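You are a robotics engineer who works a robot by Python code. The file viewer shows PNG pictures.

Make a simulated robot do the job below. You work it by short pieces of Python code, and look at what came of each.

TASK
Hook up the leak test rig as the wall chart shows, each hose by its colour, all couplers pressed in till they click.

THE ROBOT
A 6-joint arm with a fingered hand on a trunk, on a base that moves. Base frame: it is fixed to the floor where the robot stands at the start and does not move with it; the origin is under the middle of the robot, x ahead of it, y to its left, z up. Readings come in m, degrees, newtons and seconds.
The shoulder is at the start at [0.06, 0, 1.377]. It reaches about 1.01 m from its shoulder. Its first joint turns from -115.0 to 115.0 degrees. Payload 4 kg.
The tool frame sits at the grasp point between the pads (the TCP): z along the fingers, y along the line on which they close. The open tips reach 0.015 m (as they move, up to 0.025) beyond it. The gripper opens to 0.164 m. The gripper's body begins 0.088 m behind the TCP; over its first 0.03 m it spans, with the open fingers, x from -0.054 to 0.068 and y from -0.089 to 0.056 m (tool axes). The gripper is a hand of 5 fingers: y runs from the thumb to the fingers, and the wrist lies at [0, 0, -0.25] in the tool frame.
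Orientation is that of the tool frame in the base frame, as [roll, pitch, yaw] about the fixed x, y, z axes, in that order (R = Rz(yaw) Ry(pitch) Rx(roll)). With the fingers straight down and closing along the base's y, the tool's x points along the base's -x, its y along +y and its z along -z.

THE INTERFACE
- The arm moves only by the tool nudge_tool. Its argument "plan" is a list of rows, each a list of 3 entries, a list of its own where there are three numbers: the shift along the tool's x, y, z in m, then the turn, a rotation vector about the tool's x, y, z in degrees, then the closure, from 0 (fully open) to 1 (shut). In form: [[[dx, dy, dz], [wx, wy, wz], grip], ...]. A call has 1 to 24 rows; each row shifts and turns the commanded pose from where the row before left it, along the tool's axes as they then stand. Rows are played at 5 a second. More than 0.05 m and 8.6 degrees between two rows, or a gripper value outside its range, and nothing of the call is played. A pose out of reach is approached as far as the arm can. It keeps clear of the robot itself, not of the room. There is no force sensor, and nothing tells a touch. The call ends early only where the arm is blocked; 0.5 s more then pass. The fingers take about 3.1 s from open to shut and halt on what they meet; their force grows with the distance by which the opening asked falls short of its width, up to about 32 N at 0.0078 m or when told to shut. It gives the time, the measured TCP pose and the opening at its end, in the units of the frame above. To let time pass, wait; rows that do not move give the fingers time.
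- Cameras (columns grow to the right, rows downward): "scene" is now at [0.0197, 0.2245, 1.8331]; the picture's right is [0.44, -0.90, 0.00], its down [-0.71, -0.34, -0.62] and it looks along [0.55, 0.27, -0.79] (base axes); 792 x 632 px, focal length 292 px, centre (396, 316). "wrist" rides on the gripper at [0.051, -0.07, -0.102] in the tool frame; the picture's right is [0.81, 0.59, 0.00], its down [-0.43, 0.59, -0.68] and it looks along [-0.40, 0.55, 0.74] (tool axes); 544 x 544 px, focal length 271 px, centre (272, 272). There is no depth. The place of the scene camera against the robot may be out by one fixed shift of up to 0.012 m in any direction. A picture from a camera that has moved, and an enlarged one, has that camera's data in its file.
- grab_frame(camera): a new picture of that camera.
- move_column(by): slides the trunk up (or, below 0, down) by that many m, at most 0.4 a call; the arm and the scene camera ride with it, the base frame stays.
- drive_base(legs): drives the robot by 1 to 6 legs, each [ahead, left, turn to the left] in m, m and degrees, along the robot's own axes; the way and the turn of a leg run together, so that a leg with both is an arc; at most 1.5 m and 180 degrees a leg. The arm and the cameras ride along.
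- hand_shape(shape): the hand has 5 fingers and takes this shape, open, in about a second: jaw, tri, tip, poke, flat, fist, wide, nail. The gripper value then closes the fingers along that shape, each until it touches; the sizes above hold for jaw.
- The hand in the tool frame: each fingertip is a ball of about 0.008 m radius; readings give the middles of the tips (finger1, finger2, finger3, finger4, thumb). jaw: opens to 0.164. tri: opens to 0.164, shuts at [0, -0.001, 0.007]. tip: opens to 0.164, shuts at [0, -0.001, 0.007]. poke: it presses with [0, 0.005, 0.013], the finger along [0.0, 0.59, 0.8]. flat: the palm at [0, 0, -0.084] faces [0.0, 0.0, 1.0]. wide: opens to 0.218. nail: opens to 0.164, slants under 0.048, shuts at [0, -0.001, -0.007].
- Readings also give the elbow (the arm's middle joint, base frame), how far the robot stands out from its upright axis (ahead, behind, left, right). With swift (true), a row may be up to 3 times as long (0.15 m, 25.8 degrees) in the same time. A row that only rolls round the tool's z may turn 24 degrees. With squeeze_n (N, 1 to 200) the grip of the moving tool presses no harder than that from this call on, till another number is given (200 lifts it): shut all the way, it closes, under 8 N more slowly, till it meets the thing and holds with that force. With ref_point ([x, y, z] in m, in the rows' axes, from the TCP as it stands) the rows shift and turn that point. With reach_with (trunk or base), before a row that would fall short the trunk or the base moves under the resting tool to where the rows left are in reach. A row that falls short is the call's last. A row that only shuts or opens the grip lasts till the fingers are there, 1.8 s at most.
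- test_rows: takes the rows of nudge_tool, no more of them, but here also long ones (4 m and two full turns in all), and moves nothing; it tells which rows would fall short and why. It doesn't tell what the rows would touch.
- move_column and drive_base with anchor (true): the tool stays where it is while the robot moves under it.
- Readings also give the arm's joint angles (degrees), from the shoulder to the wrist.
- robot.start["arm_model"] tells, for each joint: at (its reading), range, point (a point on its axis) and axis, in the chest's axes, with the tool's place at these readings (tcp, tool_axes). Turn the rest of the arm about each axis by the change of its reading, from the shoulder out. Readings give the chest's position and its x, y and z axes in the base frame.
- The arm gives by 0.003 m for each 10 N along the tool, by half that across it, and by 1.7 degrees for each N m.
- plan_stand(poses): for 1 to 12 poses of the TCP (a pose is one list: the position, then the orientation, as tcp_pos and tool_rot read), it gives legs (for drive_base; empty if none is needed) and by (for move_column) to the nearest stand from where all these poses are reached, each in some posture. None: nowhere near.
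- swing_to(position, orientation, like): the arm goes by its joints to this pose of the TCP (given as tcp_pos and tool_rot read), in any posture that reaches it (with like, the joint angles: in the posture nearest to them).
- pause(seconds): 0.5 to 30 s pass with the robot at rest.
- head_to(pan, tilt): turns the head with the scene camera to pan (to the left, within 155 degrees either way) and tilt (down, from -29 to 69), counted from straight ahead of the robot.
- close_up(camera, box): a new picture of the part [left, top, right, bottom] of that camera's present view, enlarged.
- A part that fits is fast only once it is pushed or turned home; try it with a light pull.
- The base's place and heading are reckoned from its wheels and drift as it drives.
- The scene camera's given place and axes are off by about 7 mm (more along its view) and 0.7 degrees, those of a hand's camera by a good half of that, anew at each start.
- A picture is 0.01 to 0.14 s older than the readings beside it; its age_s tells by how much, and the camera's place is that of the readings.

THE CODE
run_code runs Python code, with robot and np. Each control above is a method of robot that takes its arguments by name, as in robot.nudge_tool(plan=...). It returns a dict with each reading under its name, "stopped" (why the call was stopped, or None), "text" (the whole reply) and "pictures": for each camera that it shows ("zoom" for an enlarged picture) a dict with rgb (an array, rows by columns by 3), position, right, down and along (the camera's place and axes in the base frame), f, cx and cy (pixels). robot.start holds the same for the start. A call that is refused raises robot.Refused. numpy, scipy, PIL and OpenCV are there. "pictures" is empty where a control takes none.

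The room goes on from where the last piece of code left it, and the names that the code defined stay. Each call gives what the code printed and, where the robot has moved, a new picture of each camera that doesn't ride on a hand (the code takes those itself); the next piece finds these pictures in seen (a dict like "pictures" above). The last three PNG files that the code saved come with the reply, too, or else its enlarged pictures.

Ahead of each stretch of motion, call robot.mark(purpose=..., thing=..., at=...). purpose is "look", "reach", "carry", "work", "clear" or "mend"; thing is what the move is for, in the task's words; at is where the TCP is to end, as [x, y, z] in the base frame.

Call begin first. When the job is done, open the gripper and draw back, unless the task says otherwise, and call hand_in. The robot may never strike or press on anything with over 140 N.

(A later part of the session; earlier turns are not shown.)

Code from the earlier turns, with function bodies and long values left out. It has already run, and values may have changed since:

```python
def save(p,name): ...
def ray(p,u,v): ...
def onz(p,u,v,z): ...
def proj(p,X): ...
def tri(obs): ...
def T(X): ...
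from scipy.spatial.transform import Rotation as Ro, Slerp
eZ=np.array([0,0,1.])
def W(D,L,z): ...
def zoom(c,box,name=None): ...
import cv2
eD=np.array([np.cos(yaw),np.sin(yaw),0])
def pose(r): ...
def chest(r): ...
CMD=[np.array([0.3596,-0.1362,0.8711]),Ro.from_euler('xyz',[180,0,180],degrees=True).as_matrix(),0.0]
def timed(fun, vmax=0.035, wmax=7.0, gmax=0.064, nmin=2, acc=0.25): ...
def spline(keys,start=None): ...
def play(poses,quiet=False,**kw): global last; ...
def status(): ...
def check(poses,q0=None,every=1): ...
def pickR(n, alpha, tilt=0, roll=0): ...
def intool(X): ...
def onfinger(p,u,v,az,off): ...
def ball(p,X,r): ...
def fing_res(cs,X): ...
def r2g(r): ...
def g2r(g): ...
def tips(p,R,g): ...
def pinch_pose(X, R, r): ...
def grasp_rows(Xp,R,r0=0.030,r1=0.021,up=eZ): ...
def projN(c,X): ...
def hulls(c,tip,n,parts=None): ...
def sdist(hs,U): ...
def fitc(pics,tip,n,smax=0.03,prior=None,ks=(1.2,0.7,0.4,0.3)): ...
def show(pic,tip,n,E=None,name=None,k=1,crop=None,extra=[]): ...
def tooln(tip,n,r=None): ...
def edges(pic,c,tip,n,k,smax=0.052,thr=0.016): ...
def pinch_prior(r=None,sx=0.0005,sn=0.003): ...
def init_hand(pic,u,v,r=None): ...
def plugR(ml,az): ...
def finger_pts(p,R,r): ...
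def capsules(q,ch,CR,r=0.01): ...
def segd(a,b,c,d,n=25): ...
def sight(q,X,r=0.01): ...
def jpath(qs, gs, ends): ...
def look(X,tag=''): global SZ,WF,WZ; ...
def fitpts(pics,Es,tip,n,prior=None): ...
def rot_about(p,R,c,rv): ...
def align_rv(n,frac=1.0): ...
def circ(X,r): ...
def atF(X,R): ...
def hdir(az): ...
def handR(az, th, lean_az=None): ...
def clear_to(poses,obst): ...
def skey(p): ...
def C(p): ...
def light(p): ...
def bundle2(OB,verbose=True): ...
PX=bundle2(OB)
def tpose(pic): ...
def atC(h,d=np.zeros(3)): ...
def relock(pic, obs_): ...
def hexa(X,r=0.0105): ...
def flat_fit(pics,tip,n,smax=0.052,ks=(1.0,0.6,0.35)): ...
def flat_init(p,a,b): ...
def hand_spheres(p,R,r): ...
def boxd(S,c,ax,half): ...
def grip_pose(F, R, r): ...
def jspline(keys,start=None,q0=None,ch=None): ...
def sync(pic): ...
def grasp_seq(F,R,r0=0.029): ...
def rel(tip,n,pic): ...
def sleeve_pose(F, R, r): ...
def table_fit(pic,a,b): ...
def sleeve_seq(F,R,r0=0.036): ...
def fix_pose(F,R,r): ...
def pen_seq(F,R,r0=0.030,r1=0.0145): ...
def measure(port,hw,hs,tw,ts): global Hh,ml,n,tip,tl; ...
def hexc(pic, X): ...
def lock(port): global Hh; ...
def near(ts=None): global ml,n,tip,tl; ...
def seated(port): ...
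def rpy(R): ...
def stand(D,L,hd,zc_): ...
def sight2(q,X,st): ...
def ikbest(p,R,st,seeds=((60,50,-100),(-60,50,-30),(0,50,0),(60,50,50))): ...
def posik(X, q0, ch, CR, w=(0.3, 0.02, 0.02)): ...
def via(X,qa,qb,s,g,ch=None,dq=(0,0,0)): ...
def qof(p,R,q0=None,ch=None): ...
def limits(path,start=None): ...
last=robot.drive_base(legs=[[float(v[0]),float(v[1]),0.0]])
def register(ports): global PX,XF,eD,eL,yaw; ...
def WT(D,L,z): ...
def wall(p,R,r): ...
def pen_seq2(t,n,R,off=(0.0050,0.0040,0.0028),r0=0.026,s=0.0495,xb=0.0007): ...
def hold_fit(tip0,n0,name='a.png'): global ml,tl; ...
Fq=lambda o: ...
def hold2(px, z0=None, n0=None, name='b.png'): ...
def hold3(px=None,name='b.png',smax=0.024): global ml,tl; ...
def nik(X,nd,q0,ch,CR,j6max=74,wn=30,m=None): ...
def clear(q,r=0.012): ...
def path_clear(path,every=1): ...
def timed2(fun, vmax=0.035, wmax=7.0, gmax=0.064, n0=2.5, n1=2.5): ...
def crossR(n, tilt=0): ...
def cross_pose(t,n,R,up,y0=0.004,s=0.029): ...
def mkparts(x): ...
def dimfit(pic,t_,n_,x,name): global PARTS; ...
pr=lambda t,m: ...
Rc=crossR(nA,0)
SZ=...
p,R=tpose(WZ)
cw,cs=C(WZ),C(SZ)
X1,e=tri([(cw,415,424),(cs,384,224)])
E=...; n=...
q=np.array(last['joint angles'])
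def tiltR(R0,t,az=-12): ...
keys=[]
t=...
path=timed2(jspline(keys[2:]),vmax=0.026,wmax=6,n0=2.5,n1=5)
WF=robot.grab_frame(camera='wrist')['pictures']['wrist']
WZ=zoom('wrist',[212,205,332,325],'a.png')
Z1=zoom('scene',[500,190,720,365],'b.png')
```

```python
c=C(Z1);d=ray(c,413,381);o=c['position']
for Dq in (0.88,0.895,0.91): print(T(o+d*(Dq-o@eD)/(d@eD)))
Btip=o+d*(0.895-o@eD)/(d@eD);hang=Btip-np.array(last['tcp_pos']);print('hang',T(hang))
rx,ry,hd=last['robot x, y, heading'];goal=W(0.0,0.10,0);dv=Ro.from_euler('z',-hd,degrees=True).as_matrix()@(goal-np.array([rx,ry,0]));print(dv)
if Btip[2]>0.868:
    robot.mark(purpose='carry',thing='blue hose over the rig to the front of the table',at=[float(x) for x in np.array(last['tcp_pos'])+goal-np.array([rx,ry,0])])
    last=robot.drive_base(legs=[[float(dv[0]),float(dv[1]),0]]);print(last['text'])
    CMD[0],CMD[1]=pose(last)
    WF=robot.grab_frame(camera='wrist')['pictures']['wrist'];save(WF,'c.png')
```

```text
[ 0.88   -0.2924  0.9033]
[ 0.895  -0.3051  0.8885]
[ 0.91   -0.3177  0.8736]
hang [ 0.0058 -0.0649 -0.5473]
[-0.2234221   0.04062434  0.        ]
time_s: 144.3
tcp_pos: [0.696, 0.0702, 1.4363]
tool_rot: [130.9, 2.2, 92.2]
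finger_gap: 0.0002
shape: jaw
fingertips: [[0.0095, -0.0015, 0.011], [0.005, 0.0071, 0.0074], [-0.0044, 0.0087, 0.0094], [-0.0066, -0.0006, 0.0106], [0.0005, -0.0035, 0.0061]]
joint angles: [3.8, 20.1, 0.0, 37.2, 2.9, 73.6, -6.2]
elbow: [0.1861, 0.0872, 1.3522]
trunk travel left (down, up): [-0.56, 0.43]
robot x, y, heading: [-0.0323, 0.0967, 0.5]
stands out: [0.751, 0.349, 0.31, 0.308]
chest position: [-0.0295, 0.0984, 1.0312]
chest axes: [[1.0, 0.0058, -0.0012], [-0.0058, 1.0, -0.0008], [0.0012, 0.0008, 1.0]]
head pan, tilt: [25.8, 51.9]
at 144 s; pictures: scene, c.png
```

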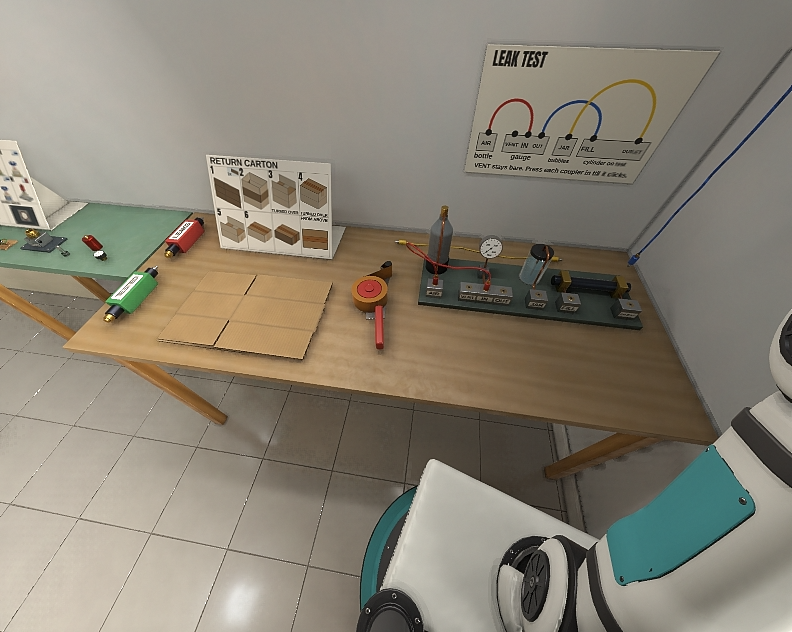

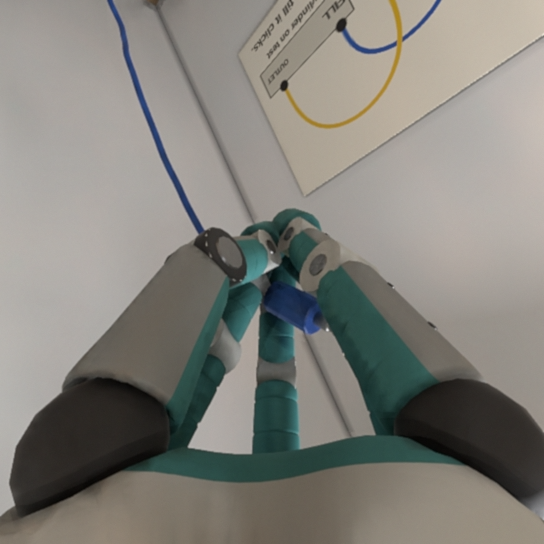

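```python
register(['VENT','OUT','JAR','FILL','OUTLET'])
print({k:T(v).tolist() for k,v in PX.items()})
S=robot.grab_frame(camera='scene')['pictures']['scene'];Z1=zoom('scene',[520,190,720,349.6],'b.png')
ch,CR=chest(last);q=np.array(last['joint angles']);print(T(CMD[0]),T(ch))
keys=[]
for X,t,az in [((0.56,-0.175,1.42),41,-28),((0.485,-0.20,1.36),33,-35),((0.485,-0.16,1.27),24,-30),((0.505,-0.02,1.09),9,-15),((0.535,0.125,0.92),0,0),((0.55,0.185,0.83),0,0),((0.552,0.192,0.802),0,0)]:
    Rk=tiltR(crossR(hdir(84)),t,az);qq=qof(W(*X),Rk,q);keys.append((W(*X),Rk,1.0,qq));print(X,np.round(qq),clear(qq))
```

```text
shift mm [1.7 0.1 0.1] turn -0.05 res [[0.1, -0.1], [0.1, -0.1], [0.1, 0.2], [0.0, 0.1], [-0.3, -0.0]]
{'AIR': [0.7108, 0.2781, 0.8425], 'BtipR': [0.9849, -0.3461, 0.7893], 'FILL': [0.7101, -0.1115, 0.8425], 'IN': [0.7104, 0.1284, 0.8426], 'JAR': [0.7103, -0.0216, 0.8425], 'OUT': [0.7106, 0.0783, 0.8425], 'OUTLET': [0.7098, -0.2714, 0.8425], 'RbrL': [0.4144, 0.4453, 0.7894], 'RbrR': [0.4136, -0.0417, 0.7898], 'RtipL': [0.4143, 0.4973, 0.7894], 'RtipR': [0.4141, -0.0934, 0.7892], 'VENT': [0.7107, 0.1783, 0.8425], 'YtipR': [0.9388, -0.1523, 0.7895]}
[ 0.6866 -0.1338  1.4363] [2.0000e-04 1.0270e-01 1.0312e+00]
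(0.56, -0.175, 1.42) [ 11.   4.   0.  57.  -1.  78. -21.] {'bottle': 616, 'gauge': 576, 'jar': 538, 'cyl': 594, 'back': 443, 'right': 184}
(0.485, -0.2, 1.36) [ 17.  -4.   0.  72.  -1.  78. -27.] {'bottle': 633, 'gauge': 578, 'jar': 536, 'cyl': 574, 'back': 511, 'right': 160}
(0.485, -0.16, 1.27) [ 13.  -6.   0.  86.  -0.  77. -24.] {'bottle': 564, 'gauge': 499, 'jar': 458, 'cyl': 498, 'back': 507, 'right': 196}
(0.505, -0.02, 1.09) [ -3.  -3.   0. 106.  -0.  69.  -7.] {'bottle': 377, 'gauge': 311, 'jar': 307, 'cyl': 354, 'back': 479, 'right': 330}
(0.535, 0.125, 0.92) [-21.  14.   0. 110.   0.  56.  11.] {'bottle': 240, 'gauge': 183, 'jar': 237, 'cyl': 283, 'back': 444, 'right': 410}
(0.55, 0.185, 0.83) [-28.  25.   0. 109.  -0.  46.  17.] {'bottle': 204, 'gauge': 171, 'jar': 250, 'cyl': 290, 'back': 429, 'right': 410}
(0.552, 0.192, 0.802) [-29.  29.   0. 109.  -0.  43.  18.] {'bottle': 200, 'gauge': 170, 'jar': 253, 'cyl': 292, 'back': 427, 'right': 410}
at 150 s; pictures: b.png
```

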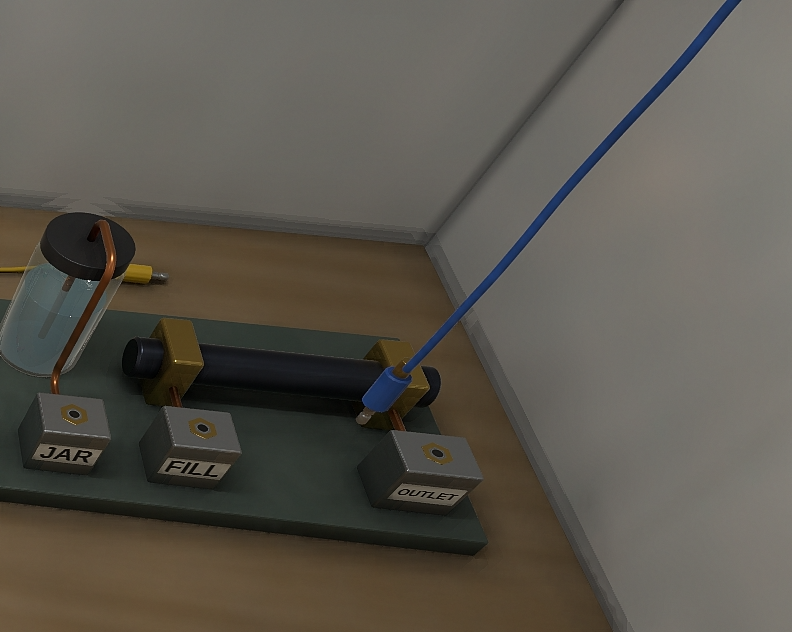

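```python
import time
def findB(pic,box):
    g=np.asarray(pic['rgb']).astype(float);l,t,r,b=box;sub=g[t:b,l:r];m=(sub[...,2]>sub[...,0]*1.6)&(sub[...,2]>sub[...,1]*1.25)&(sub[...,2]>45)
    m=cv2.erode(m.astype(np.uint8),np.ones((4,4)));ys,xs=np.nonzero(m)
    return (xs.mean()+l,ys.mean()+t) if len(xs) else None
for i in range(9):
    r=robot.grab_frame(camera='scene');S=r['pictures']['scene'];b=findB(S,(570,240,680,350))
    print(r.get('time_s'),S.get('age_s'),b and T(onz(C(S),*b,0.917)));time.sleep(0.15)
```

```text
None 0.05 [ 0.7414 -0.2187  0.917 ]
None 0.056 [ 0.6998 -0.1891  0.917 ]
None 0.042 [ 0.6802 -0.1847  0.917 ]
None 0.051 [ 0.6912 -0.2014  0.917 ]
None 0.05 [ 0.7209 -0.2242  0.917 ]
None 0.05 [ 0.7478 -0.2378  0.917 ]
None 0.025 [ 0.7485 -0.2277  0.917 ]
None 0.045 [ 0.7231 -0.2042  0.917 ]
None 0.054 [ 0.6946 -0.1861  0.917 ]
at 156 s; pictures: none, as the robot has not moved
```

```python
keys[-1]=(W(0.552,0.192,0.8025),)+keys[-1][1:]
path=timed2(jspline(keys),vmax=0.034,wmax=6,n0=6,n1=4);ok=limits(path);path_clear(path,2);print(len(path))
robot.mark(purpose='carry',thing='blue hose: lay it along the front of the table',at=[float(x) for x in path[-1][0]])
if ok:
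    play(path)
    look(CMD[0]);S=robot.grab_frame(camera='scene')['pictures']['scene'];Z1=zoom('scene',[400,215,700,454],'b.png')
```

```text
rows 33 0.033 3.56
least clearance mm {'bottle': 203, 'gauge': 171, 'jar': 239, 'cyl': 285, 'back': 325, 'right': 165}
33
t 163.3 tcp [0.55   0.1923 0.8014] err mm [-2.   0.3 -1.1] deg [ 0.3  -0.1   0.08] gap 0.0002 q [-28.6, 28.5, 0.0, 108.8, -0.1, 42.9, 18.3] chest [-0.0295, 0.0996, 1.0317]
 tips r [9.6 8.7 9.7 6.6 3.5] z [11.   7.4  9.4 10.6  6.1] az [  -9.   55.  117. -175.  -82.]
at 165 s; pictures: scene, a.png, c.png, b.png
```

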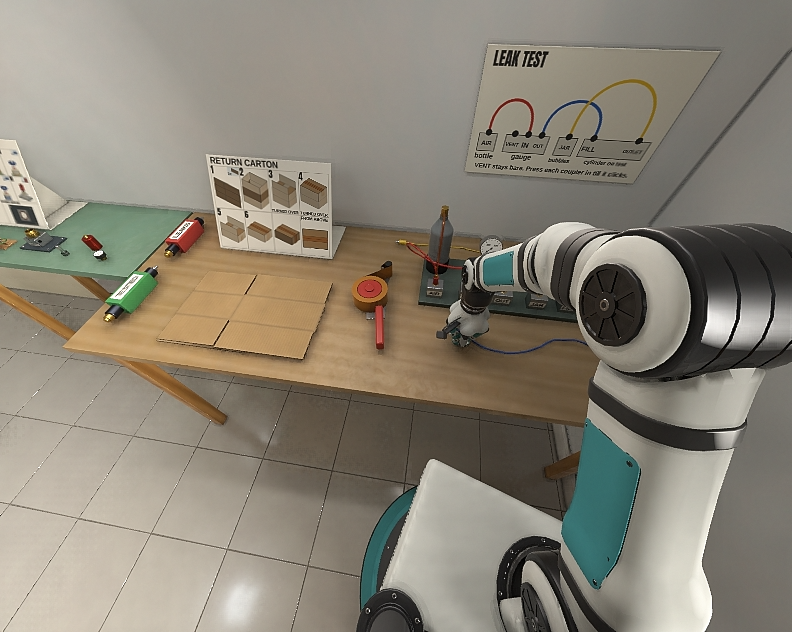

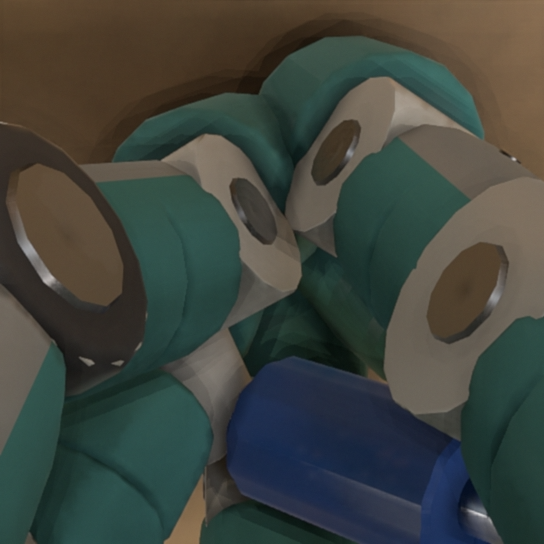

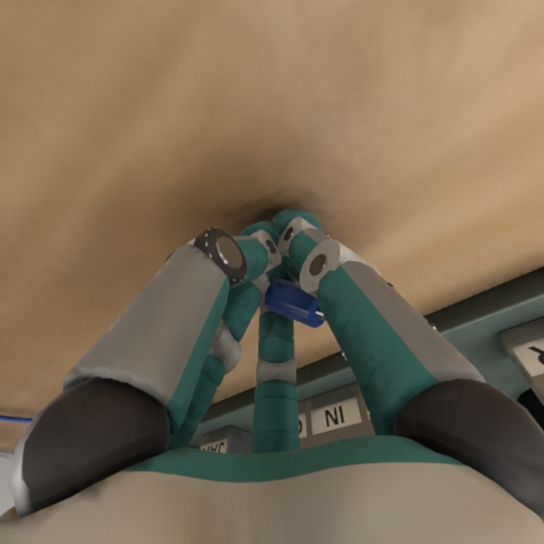

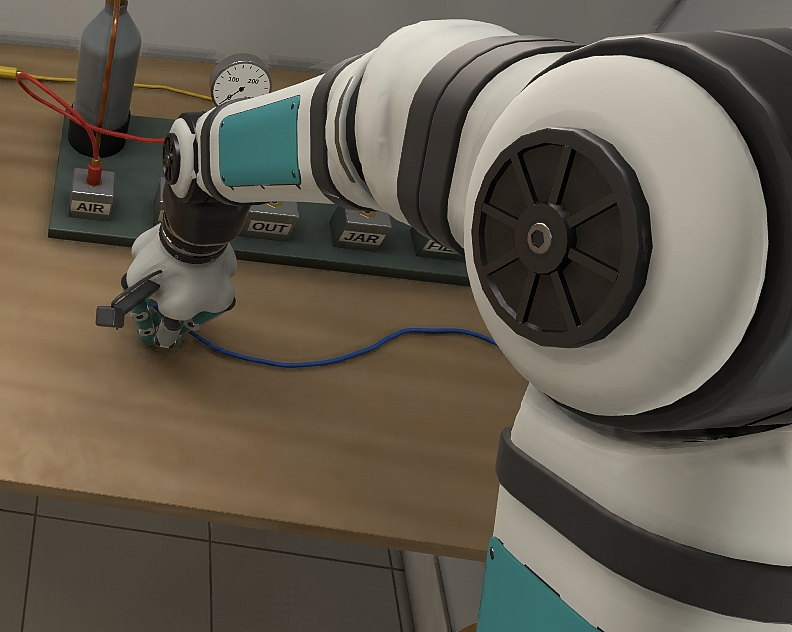

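```python
go=r2g(0.031)
path=[(CMD[0],CMD[1],r2g(0.013)),(CMD[0]-eZ*0.0015,CMD[1],r2g(0.018)),(CMD[0]-eZ*0.003,CMD[1],r2g(0.023)),(CMD[0]-eZ*0.003,CMD[1],go)]
robot.mark(purpose='clear',thing='blue hose coupler: let it down on the table',at=[float(x) for x in path[-1][0]])
play(path,squeeze_n=200)
look(CMD[0]-eZ*0.01)
```

```text
t 166.8 tcp [0.5504 0.1908 0.8   ] err mm [-1.6 -1.2  0.5] deg [ 0.2  -0.1   0.08] gap 0.0474 q [-28.6, 28.7, 0.0, 108.8, -0.1, 42.7, 18.3] chest [-0.0296, 0.0996, 1.0317]
 tips r [30.5 30.2 30.4 30.  30.7] z [7.  6.2 6.4 6.2 6.6] az [ -19.   52.  126. -162.  -89.]
at 167 s; pictures: scene, a.png, b.png, c.png
```

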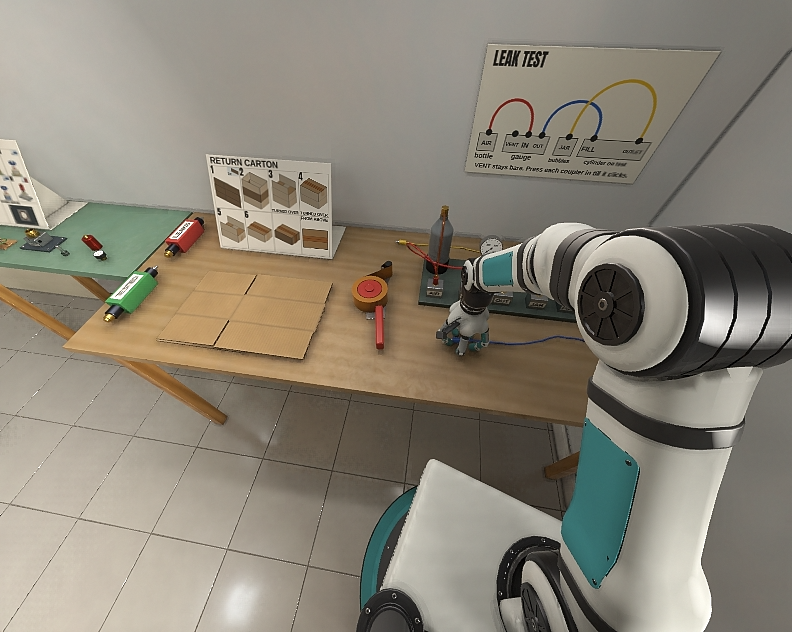

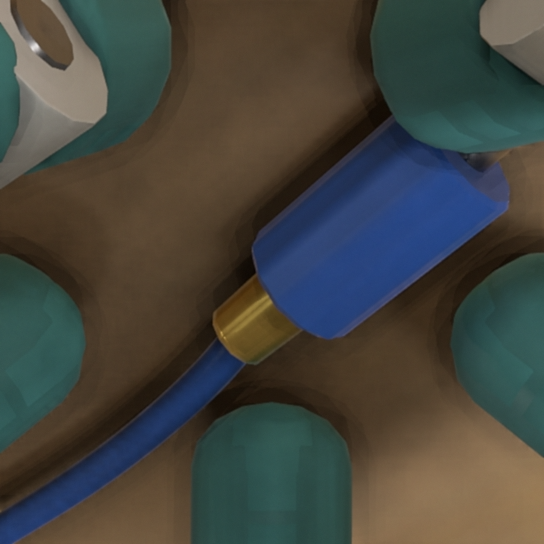

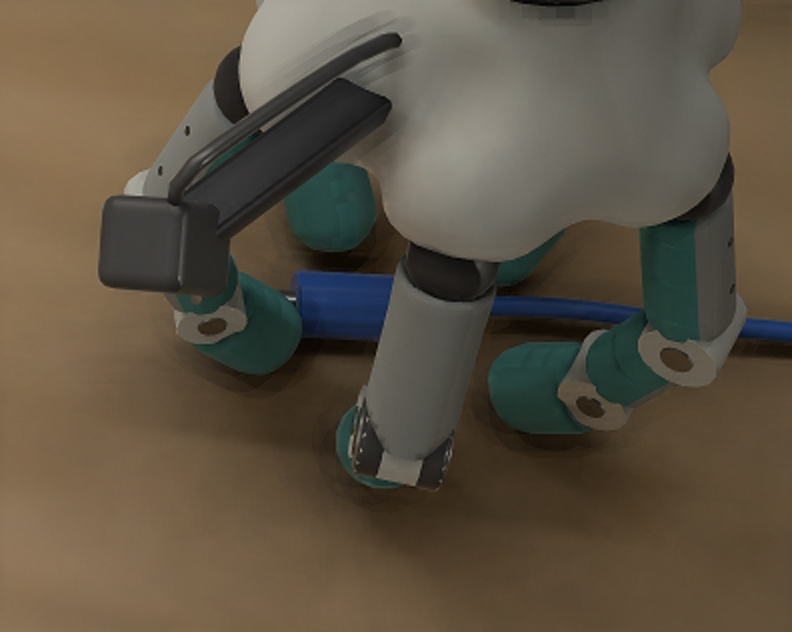

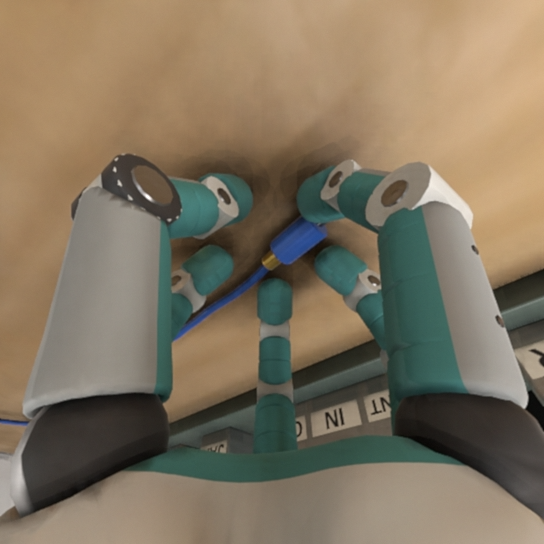

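```python
zt=0.7798;zc=0.7878
def tfit(pic,front,fer,name='a.png',sfront=0.0155):
    # coupler lying on the table, from the picked middle of the sleeve's front face (or the tip, sfront=0) and the ferrule's end
    c=C(pic);a=onz(c,*front,zc+0.0008);b=onz(c,*fer,zc-0.0012);n=(a-b)/np.linalg.norm(a-b);print('len',round(np.linalg.norm(a-b)+sfront,4))
    t,n,E=fitc([pic],a+n*sfront,n,smax=0.056,ks=(1.2,0.7,0.4,0.3),prior=lambda t,m:np.array([(m[2]-0.05)/0.06]))
    print('tip',T(t),'axis',T(n),'sleeve mid',T(t-n*0.0285),'ferrule',T(t-n*0.048),len(E[0]));show(pic,t,n,E[0],name,2);return t,n
t,n=tfit(WZ,(452,165),(233,337))
print(T(tpose(WZ)[0]),T(np.array(last['tcp_pos'])),T(CMD[0]));show(SZ,t,n,None,'b.png',1)
```

```text
len 0.0506
tip [0.5531 0.2326 0.7874] axis [-0.0971  0.9952  0.0103] sleeve mid [0.5559 0.2042 0.7871] ferrule [0.5578 0.1848 0.7869] 238
[0.5509 0.1921 0.7996] [0.5504 0.1908 0.8   ] [0.552  0.192  0.7995]
at 167 s; pictures: a.png, b.png
```

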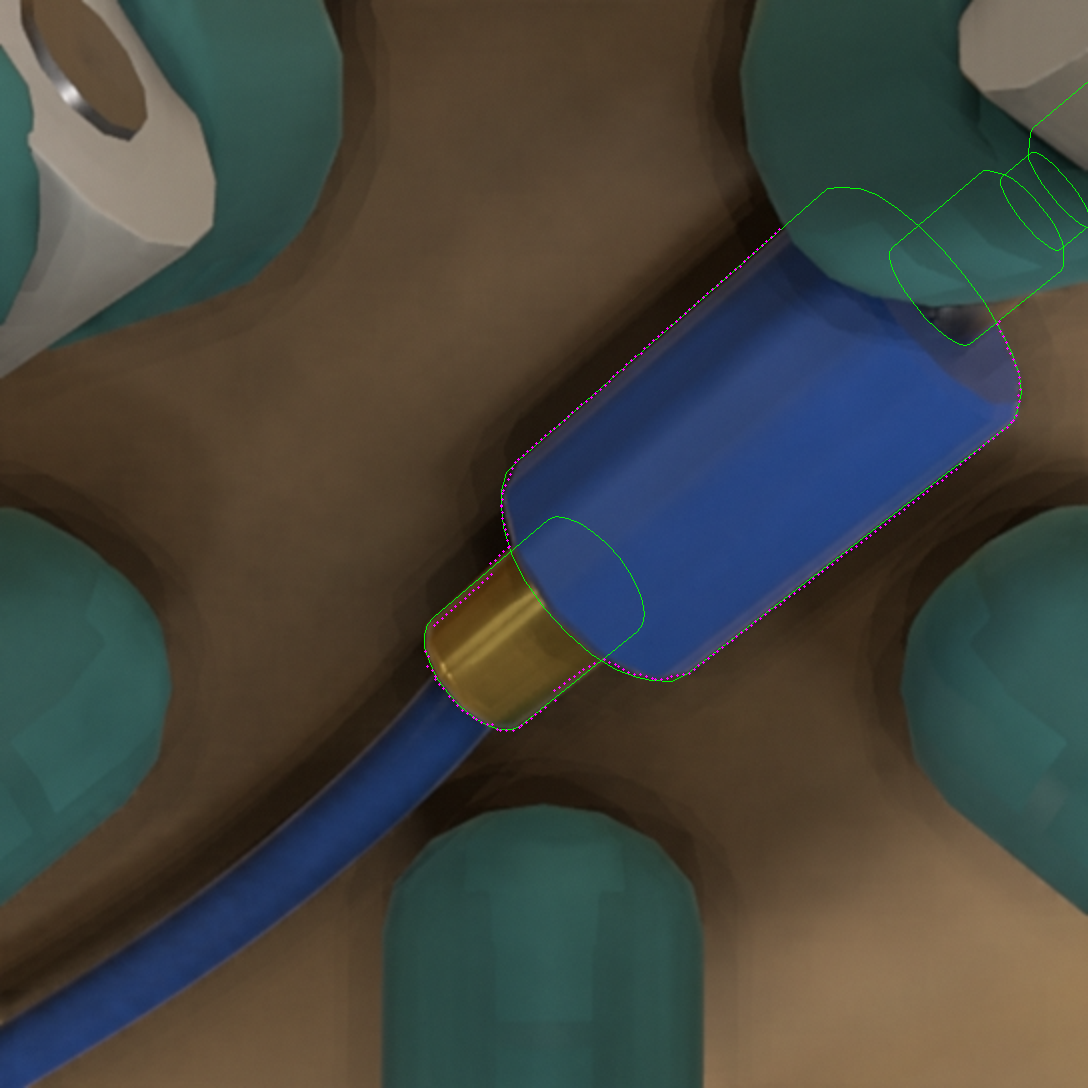

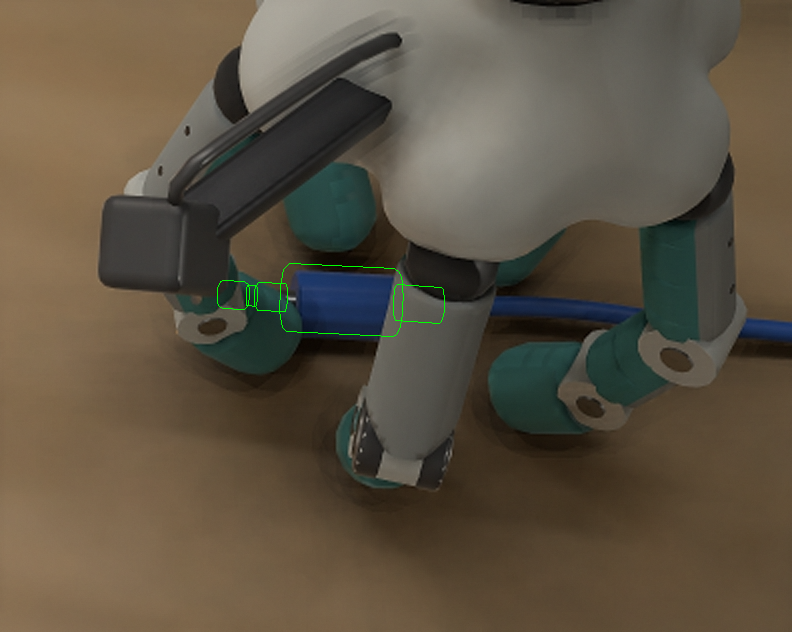

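```python
sync(WZ);ch,CR=chest(last);q=np.array(last['joint angles'])
tA,nA=t.copy(),n.copy()
def penF(t,n,off,s=0.0485): 
    F=t-n*s;F=F.copy();F[2]=(t-n*0.0285)[2]+off;return F
def pen_close(t,n,R,r0,off=0.0012,s=0.0485,xb=0.001,r1=0.0113):
    F=lambda o:penF(t,n,o,s)-R[:,0]*xb
    seq=timed(spline([(fix_pose(F(off+0.0008),R,r0),R,r2g(r0))]),vmax=0.008)
    rs=np.linspace(r0,r1,int(np.ceil((r0-r1)/0.0021))+1)
    for i in range(1,len(rs)):
        rm=(rs[i]+rs[i-1])/2;seq.append((fix_pose(F(off+0.0008*(rm>0.021)),R,max(rm,0.0135)),R,r2g(rs[i])))
    return seq+[seq[-1]]
Rp=pickR(nA,-90,37);r0=0.025;ph=fix_pose(penF(tA,nA,0.009),Rp,r0);qh=qof(ph,Rp,[-20,30,0,105,50,55,110]);print(np.round(qh),T(ph),clear(qh,r0))
keys=[(CMD[0]+eZ*0.024,CMD[1],CMD[2],q),via(ph+eZ*0.022-nA*0.006,q,qh,0.55,r2g(0.027)),via(ph+eZ*0.012,q,qh,0.95,r2g(r0)),(ph,Rp,r2g(r0),qh)]
path=timed(jspline(keys),vmax=0.02,wmax=7.8);ok=limits(path);path_clear(path,2)
def coupler_gap(p,R,r,t,n):
    S=hand_spheres(p,R,r);s=(t-S[:,:3])@n;sc=np.clip(s,0,0.12);d=np.linalg.norm(S[:,:3]-(t-np.outer(sc,n)),axis=1)-S[:,3]-np.where((sc>0.011)&(sc<0.045),0.008,0.004);return round(float(d.min())*1000,1)
print([(coupler_gap(p,R,g2r(g),tA,nA),float(wall(p,R,g2r(g))[1])) for p,R,g in path])
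```

```text
sync shift mm [-1.1  0.1  0.1] cam-vs-reading [ 0.5  1.3 -0.4] [-0.23  0.17 -0.13]
[-12.  34.   0. 107.  45.  56.  48.] [0.5559 0.1961 0.8139] {'bottle': 186, 'gauge': 152, 'jar': 198, 'cyl': 250, 'back': 406, 'right': 394}
rows 15 0.012 7.71
least clearance mm {'bottle': 186, 'gauge': 146, 'jar': 198, 'cyl': 250, 'back': 406, 'right': 394}
[(0.7, 8.3), (10.6, 20.3), (19.2, 28.8), (18.1, 28.7), (17.9, 28.7), (18.3, 29.2), (19.2, 30.1), (20.5, 31.4), (21.6, 32.5), (21.4, 32.0), (20.1, 30.1), (17.5, 26.6), (13.3, 20.6), (7.1, 11.6), (4.2, 7.8)]
at 167 s; pictures: none, as the robot has not moved
```

```python
robot.mark(purpose='reach',thing='blue hose coupler (left end)',at=[float(x) for x in ph])
play(path)
look(tA-nA*0.026);sync(WZ);c=C(WZ)
t,n,E=fitc([WZ],tA,nA,smax=0.056,ks=(2.0,1.2,0.7,0.4,0.3),prior=lambda t,m:np.array([(m[2]-0.02)/0.06]));print('tip',T(t),'axis',T(n),'sleeve mid',T(t-n*0.0285),len(E[0]));show(WZ,t,n,E[0],'a.png',2);rel(t,n,WZ);show(SZ,t,n,None,'b.png',1)
```

```text
t 170.2 tcp [0.5585 0.196  0.8125] err mm [ 2.6 -0.1 -1.4] deg [-0.    0.11 -0.02] gap 0.0346 q [-12.1, 33.9, 0.0, 106.9, 45.5, 56.3, 48.2] chest [-0.0293, 0.0991, 1.0317]
 tips r [25.9 25.8 26.1 25.1 25.8] z [7.2 7.  7.3 7.3 7.4] az [ -18.   55.  126. -160.  -90.]
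sync shift mm [ 2.  -0.9 -0.5] cam-vs-reading [-0.6 -0.7  0.9] [-0.03 -0.03 -0.08]
tip [0.5536 0.2312 0.7862] axis [-0.1252  0.9918 -0.0263] sleeve mid [0.5571 0.2029 0.7869] 276
tip in tool [ -0.8 -12.5  43.5] theta 51.5 side -1.7
  finger 1 behind tip 27.0 lateral 24.7 toward palm 25.6 dist 35.6
  finger 2 behind tip 49.5 lateral 14.3 toward palm 7.7 dist 16.2
  finger 3 behind tip 48.5 lateral -15.9 toward palm 7.4 dist 17.5
  finger 4 behind tip 25.1 lateral -23.5 toward palm 25.8 dist 34.9
  finger 5 behind tip 12.1 lateral 0.6 toward palm 36.5 dist 36.5
at 170 s; pictures: scene, c.png, a.png, b.png
```

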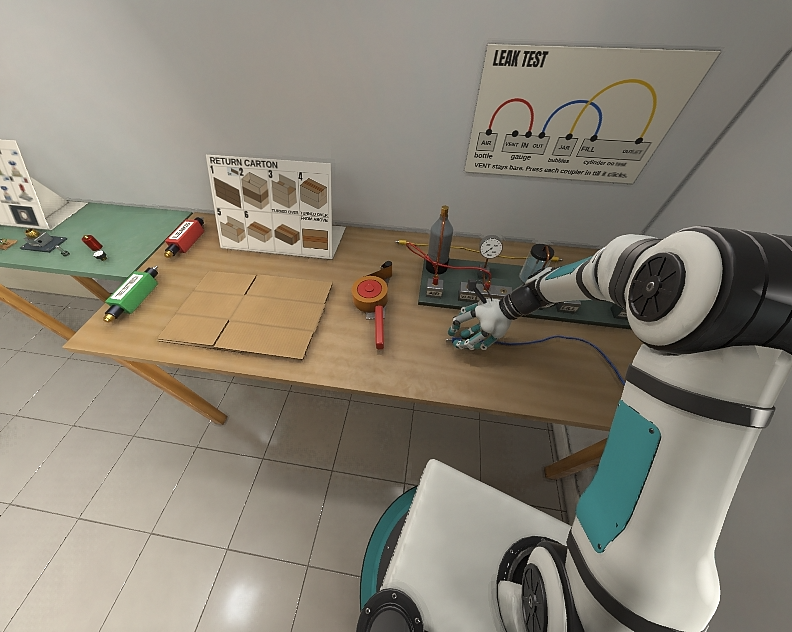

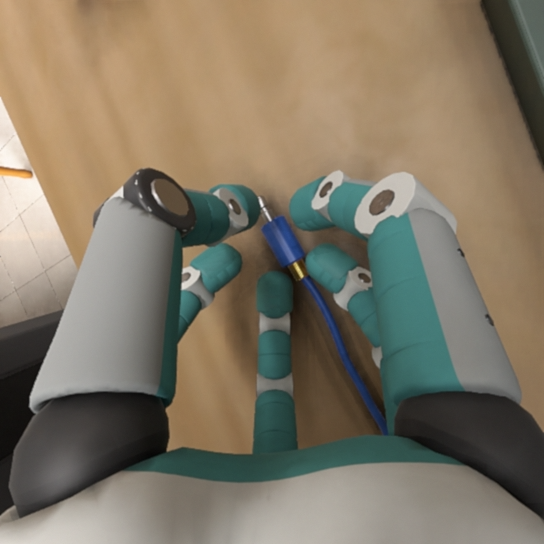

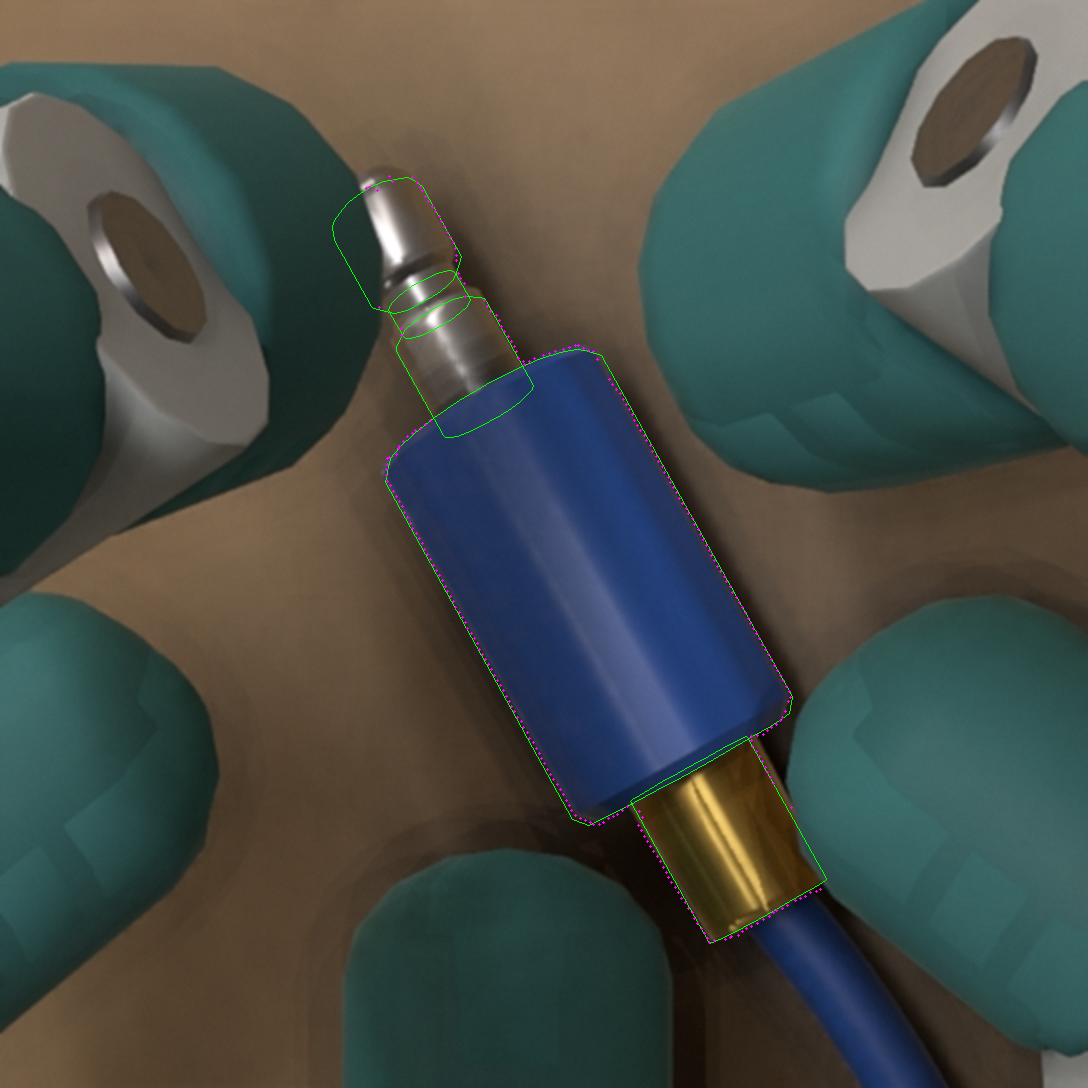

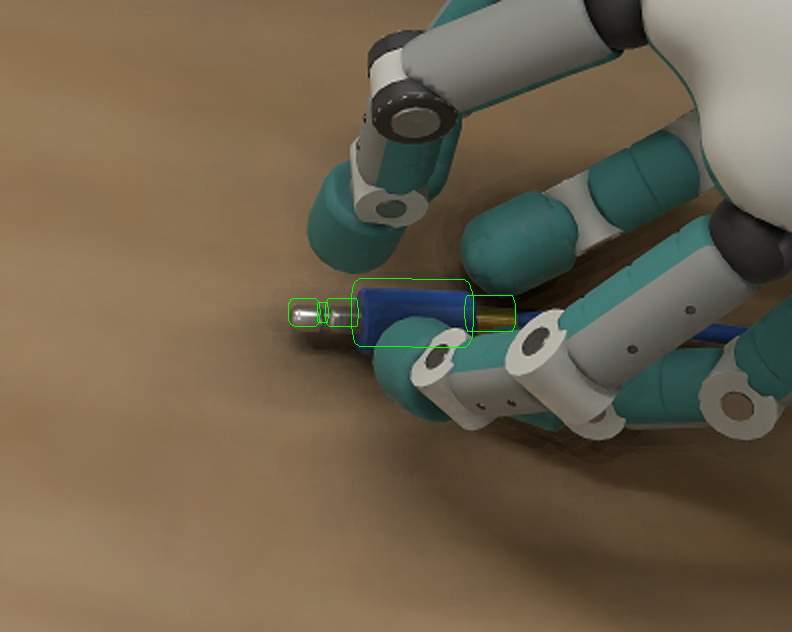

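```python
tA,nA=t.copy(),n.copy();Rp=pickR(nA,-90,37)
seq=pen_close(tA,nA,Rp,r0,off=0.0015,s=0.049,xb=0.0007);limits(seq);print([float(wall(p,R,g2r(g))[1]) for p,R,g in seq])
robot.mark(purpose='reach',thing='blue hose coupler (left end)',at=[float(x) for x in seq[-1][0]])
play(seq,squeeze_n=24);print(last['fingertips'])
look(tA-nA*0.024)
t,n,E=fitc([WZ],tA,nA,smax=0.026,ks=(2.5,1.5,0.8,0.4,0.3));print('tip',T(t),'axis',T(n),len(E[0]));show(WZ,t,n,E[0],'a.png',2);tl,ml=rel(t,n,WZ)
```

```text
rows 12 0.002 0.64
[6.6, 4.1, 1.7, 0.9, 1.4, 1.4, 0.6, 0.5, 0.3, 0.1, 0.7, 0.7]
t 178.2 tcp [0.5548 0.1863 0.8002] err mm [-2.9  0.1  0.1] deg [-0.1   0.09  0.28] gap 0.0244 q [-11.1, 35.7, 0.0, 106.0, 44.6, 56.7, 46.2] chest [-0.0292, 0.0991, 1.0317]
 tips r [ 5.7 12.7 10.5  6.8 11.6] z [-1.6  2.   2.7 -0.5  0.8] az [ -19.   36.  140. -154.  -86.]
[[0.0054, -0.0019, -0.0016], [0.0103, 0.0074, 0.002], [-0.0081, 0.0067, 0.0027], [-0.0061, -0.003, -0.0005], [0.0008, -0.0116, 0.0008]]
tip [0.5543 0.2291 0.7876] axis [-0.0981  0.9631  0.2506] 53
tip in tool [  3.4 -27.1  35.2] theta 67.6 side 1.2
  finger 1 behind tip 37.3 lateral 2.8 toward palm 24.4 dist 24.6
  finger 2 behind tip 44.4 lateral 7.8 toward palm 17.6 dist 19.2
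  finger 3 behind tip 43.9 lateral -10.6 toward palm 17.2 dist 20.2
  finger 4 behind tip 36.1 lateral -8.8 toward palm 23.8 dist 25.4
  finger 5 behind tip 27.5 lateral -2.0 toward palm 25.9 dist 26.0
at 179 s; pictures: scene, b.png, c.png, a.png
```

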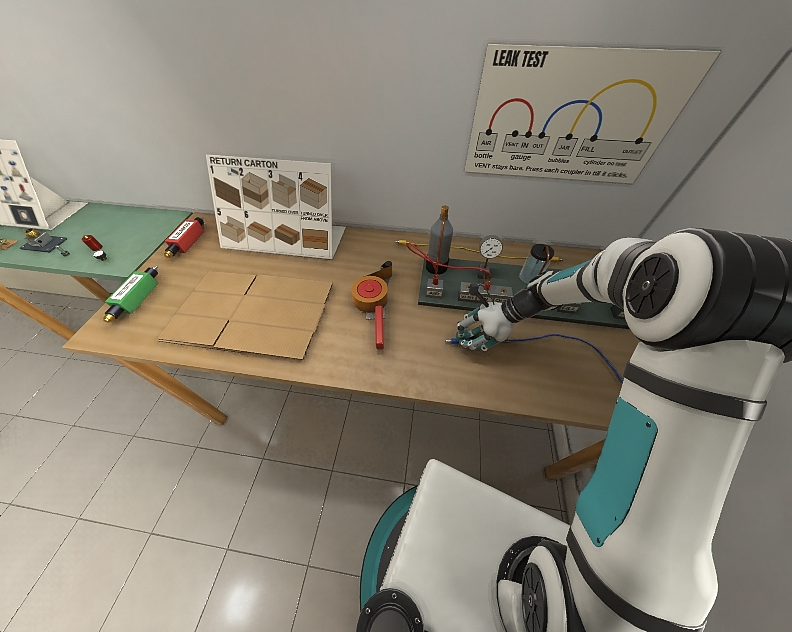

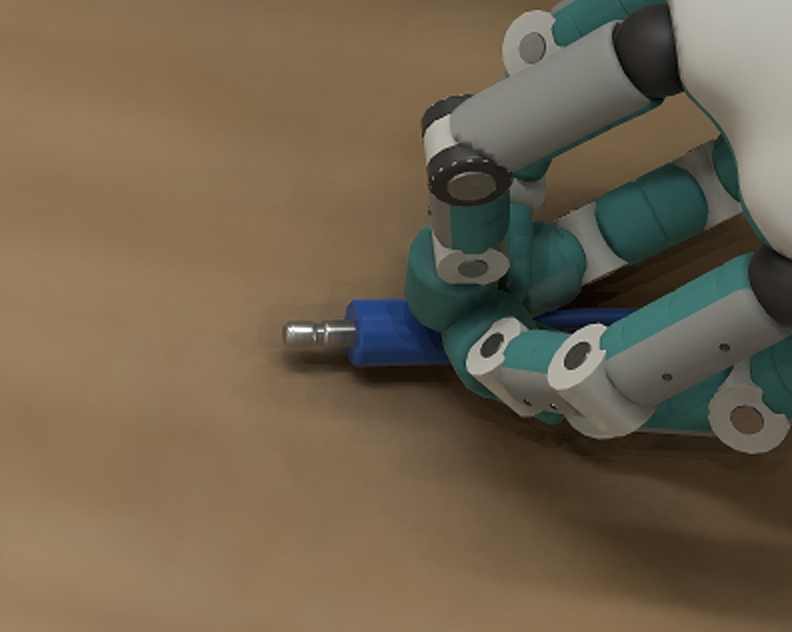

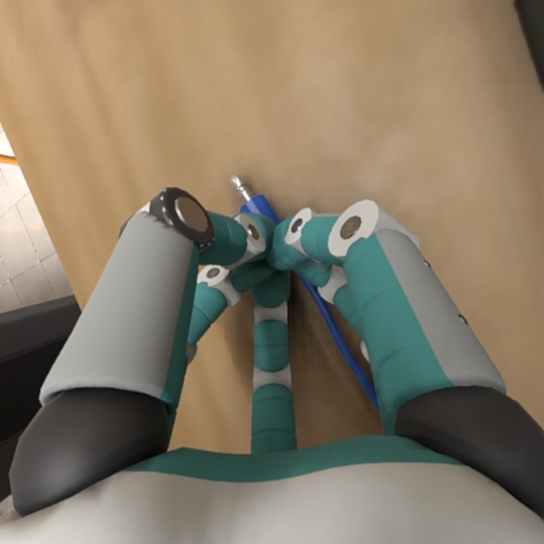

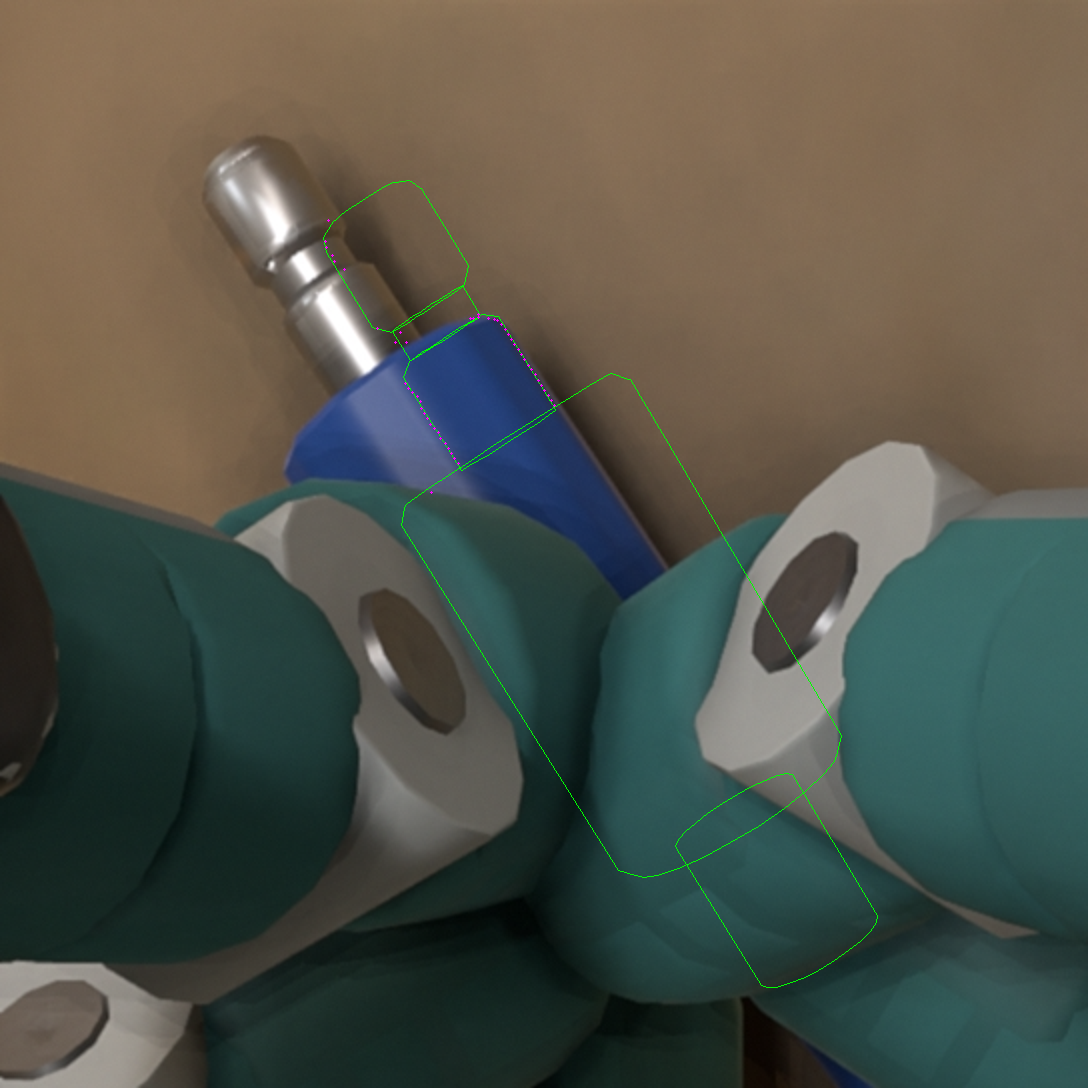

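```python
def hfit(px=None,fr=None,name='a.png',smax=0.027):
    # held coupler from the wrist zoom; px: picked middle of the nipple's end, fr: middle of the sleeve's front face
    global tl,ml
    p,R=tpose(WZ);c=C(WZ);t0=p+R@tl;n0=R@ml
    if px is not None:
        d=np.linalg.norm(t0-c['position']);t0=c['position']+ray(c,*px)*d
        if fr is not None:
            r_=ray(c,*fr);f0=t0-n0*0.0155;f0=c['position']+r_*((f0-c['position'])@r_);n0=(t0-f0)/np.linalg.norm(t0-f0)
    t3,n3,E=fitc([WZ],t0,n0,smax=smax,ks=(1.0,0.6,0.4,0.3));print('tip',T(t3),'axis',T(n3),len(E[0]));tl,ml=rel(t3,n3,WZ);show(WZ,t3,n3,E[0],name,2);return t3,n3
tl=np.array([0.0,-0.032,0.038]);ml=np.array([0,-0.8,0.6])
t,n=hfit((120,82),(193,192));show(SZ,t,n,None,'b.png',1)
X,e=tri([(C(WZ),*proj(C(WZ),t)),(C(SZ),284,333)]);print(T(X),e)
```

```text
tip [0.5425 0.2393 0.7743] axis [-0.1406  0.9569  0.2543] 133
tip in tool [ -7.  -28.3  52.8] theta 67.8 side -1.3
  finger 1 behind tip 45.2 lateral 11.4 toward palm 40.4 dist 42.0
  finger 2 behind tip 52.6 lateral 16.1 toward palm 33.6 dist 37.3
  finger 3 behind tip 51.3 lateral -2.3 toward palm 33.2 dist 33.3
  finger 4 behind tip 43.6 lateral -0.1 toward palm 39.8 dist 39.8
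  finger 5 behind tip 35.3 lateral 7.0 toward palm 41.9 dist 42.5
[0.5479 0.2338 0.7875] [array([0.8, 8.1]), array([-3.4, -2. ])]
at 179 s; pictures: a.png, b.png
```

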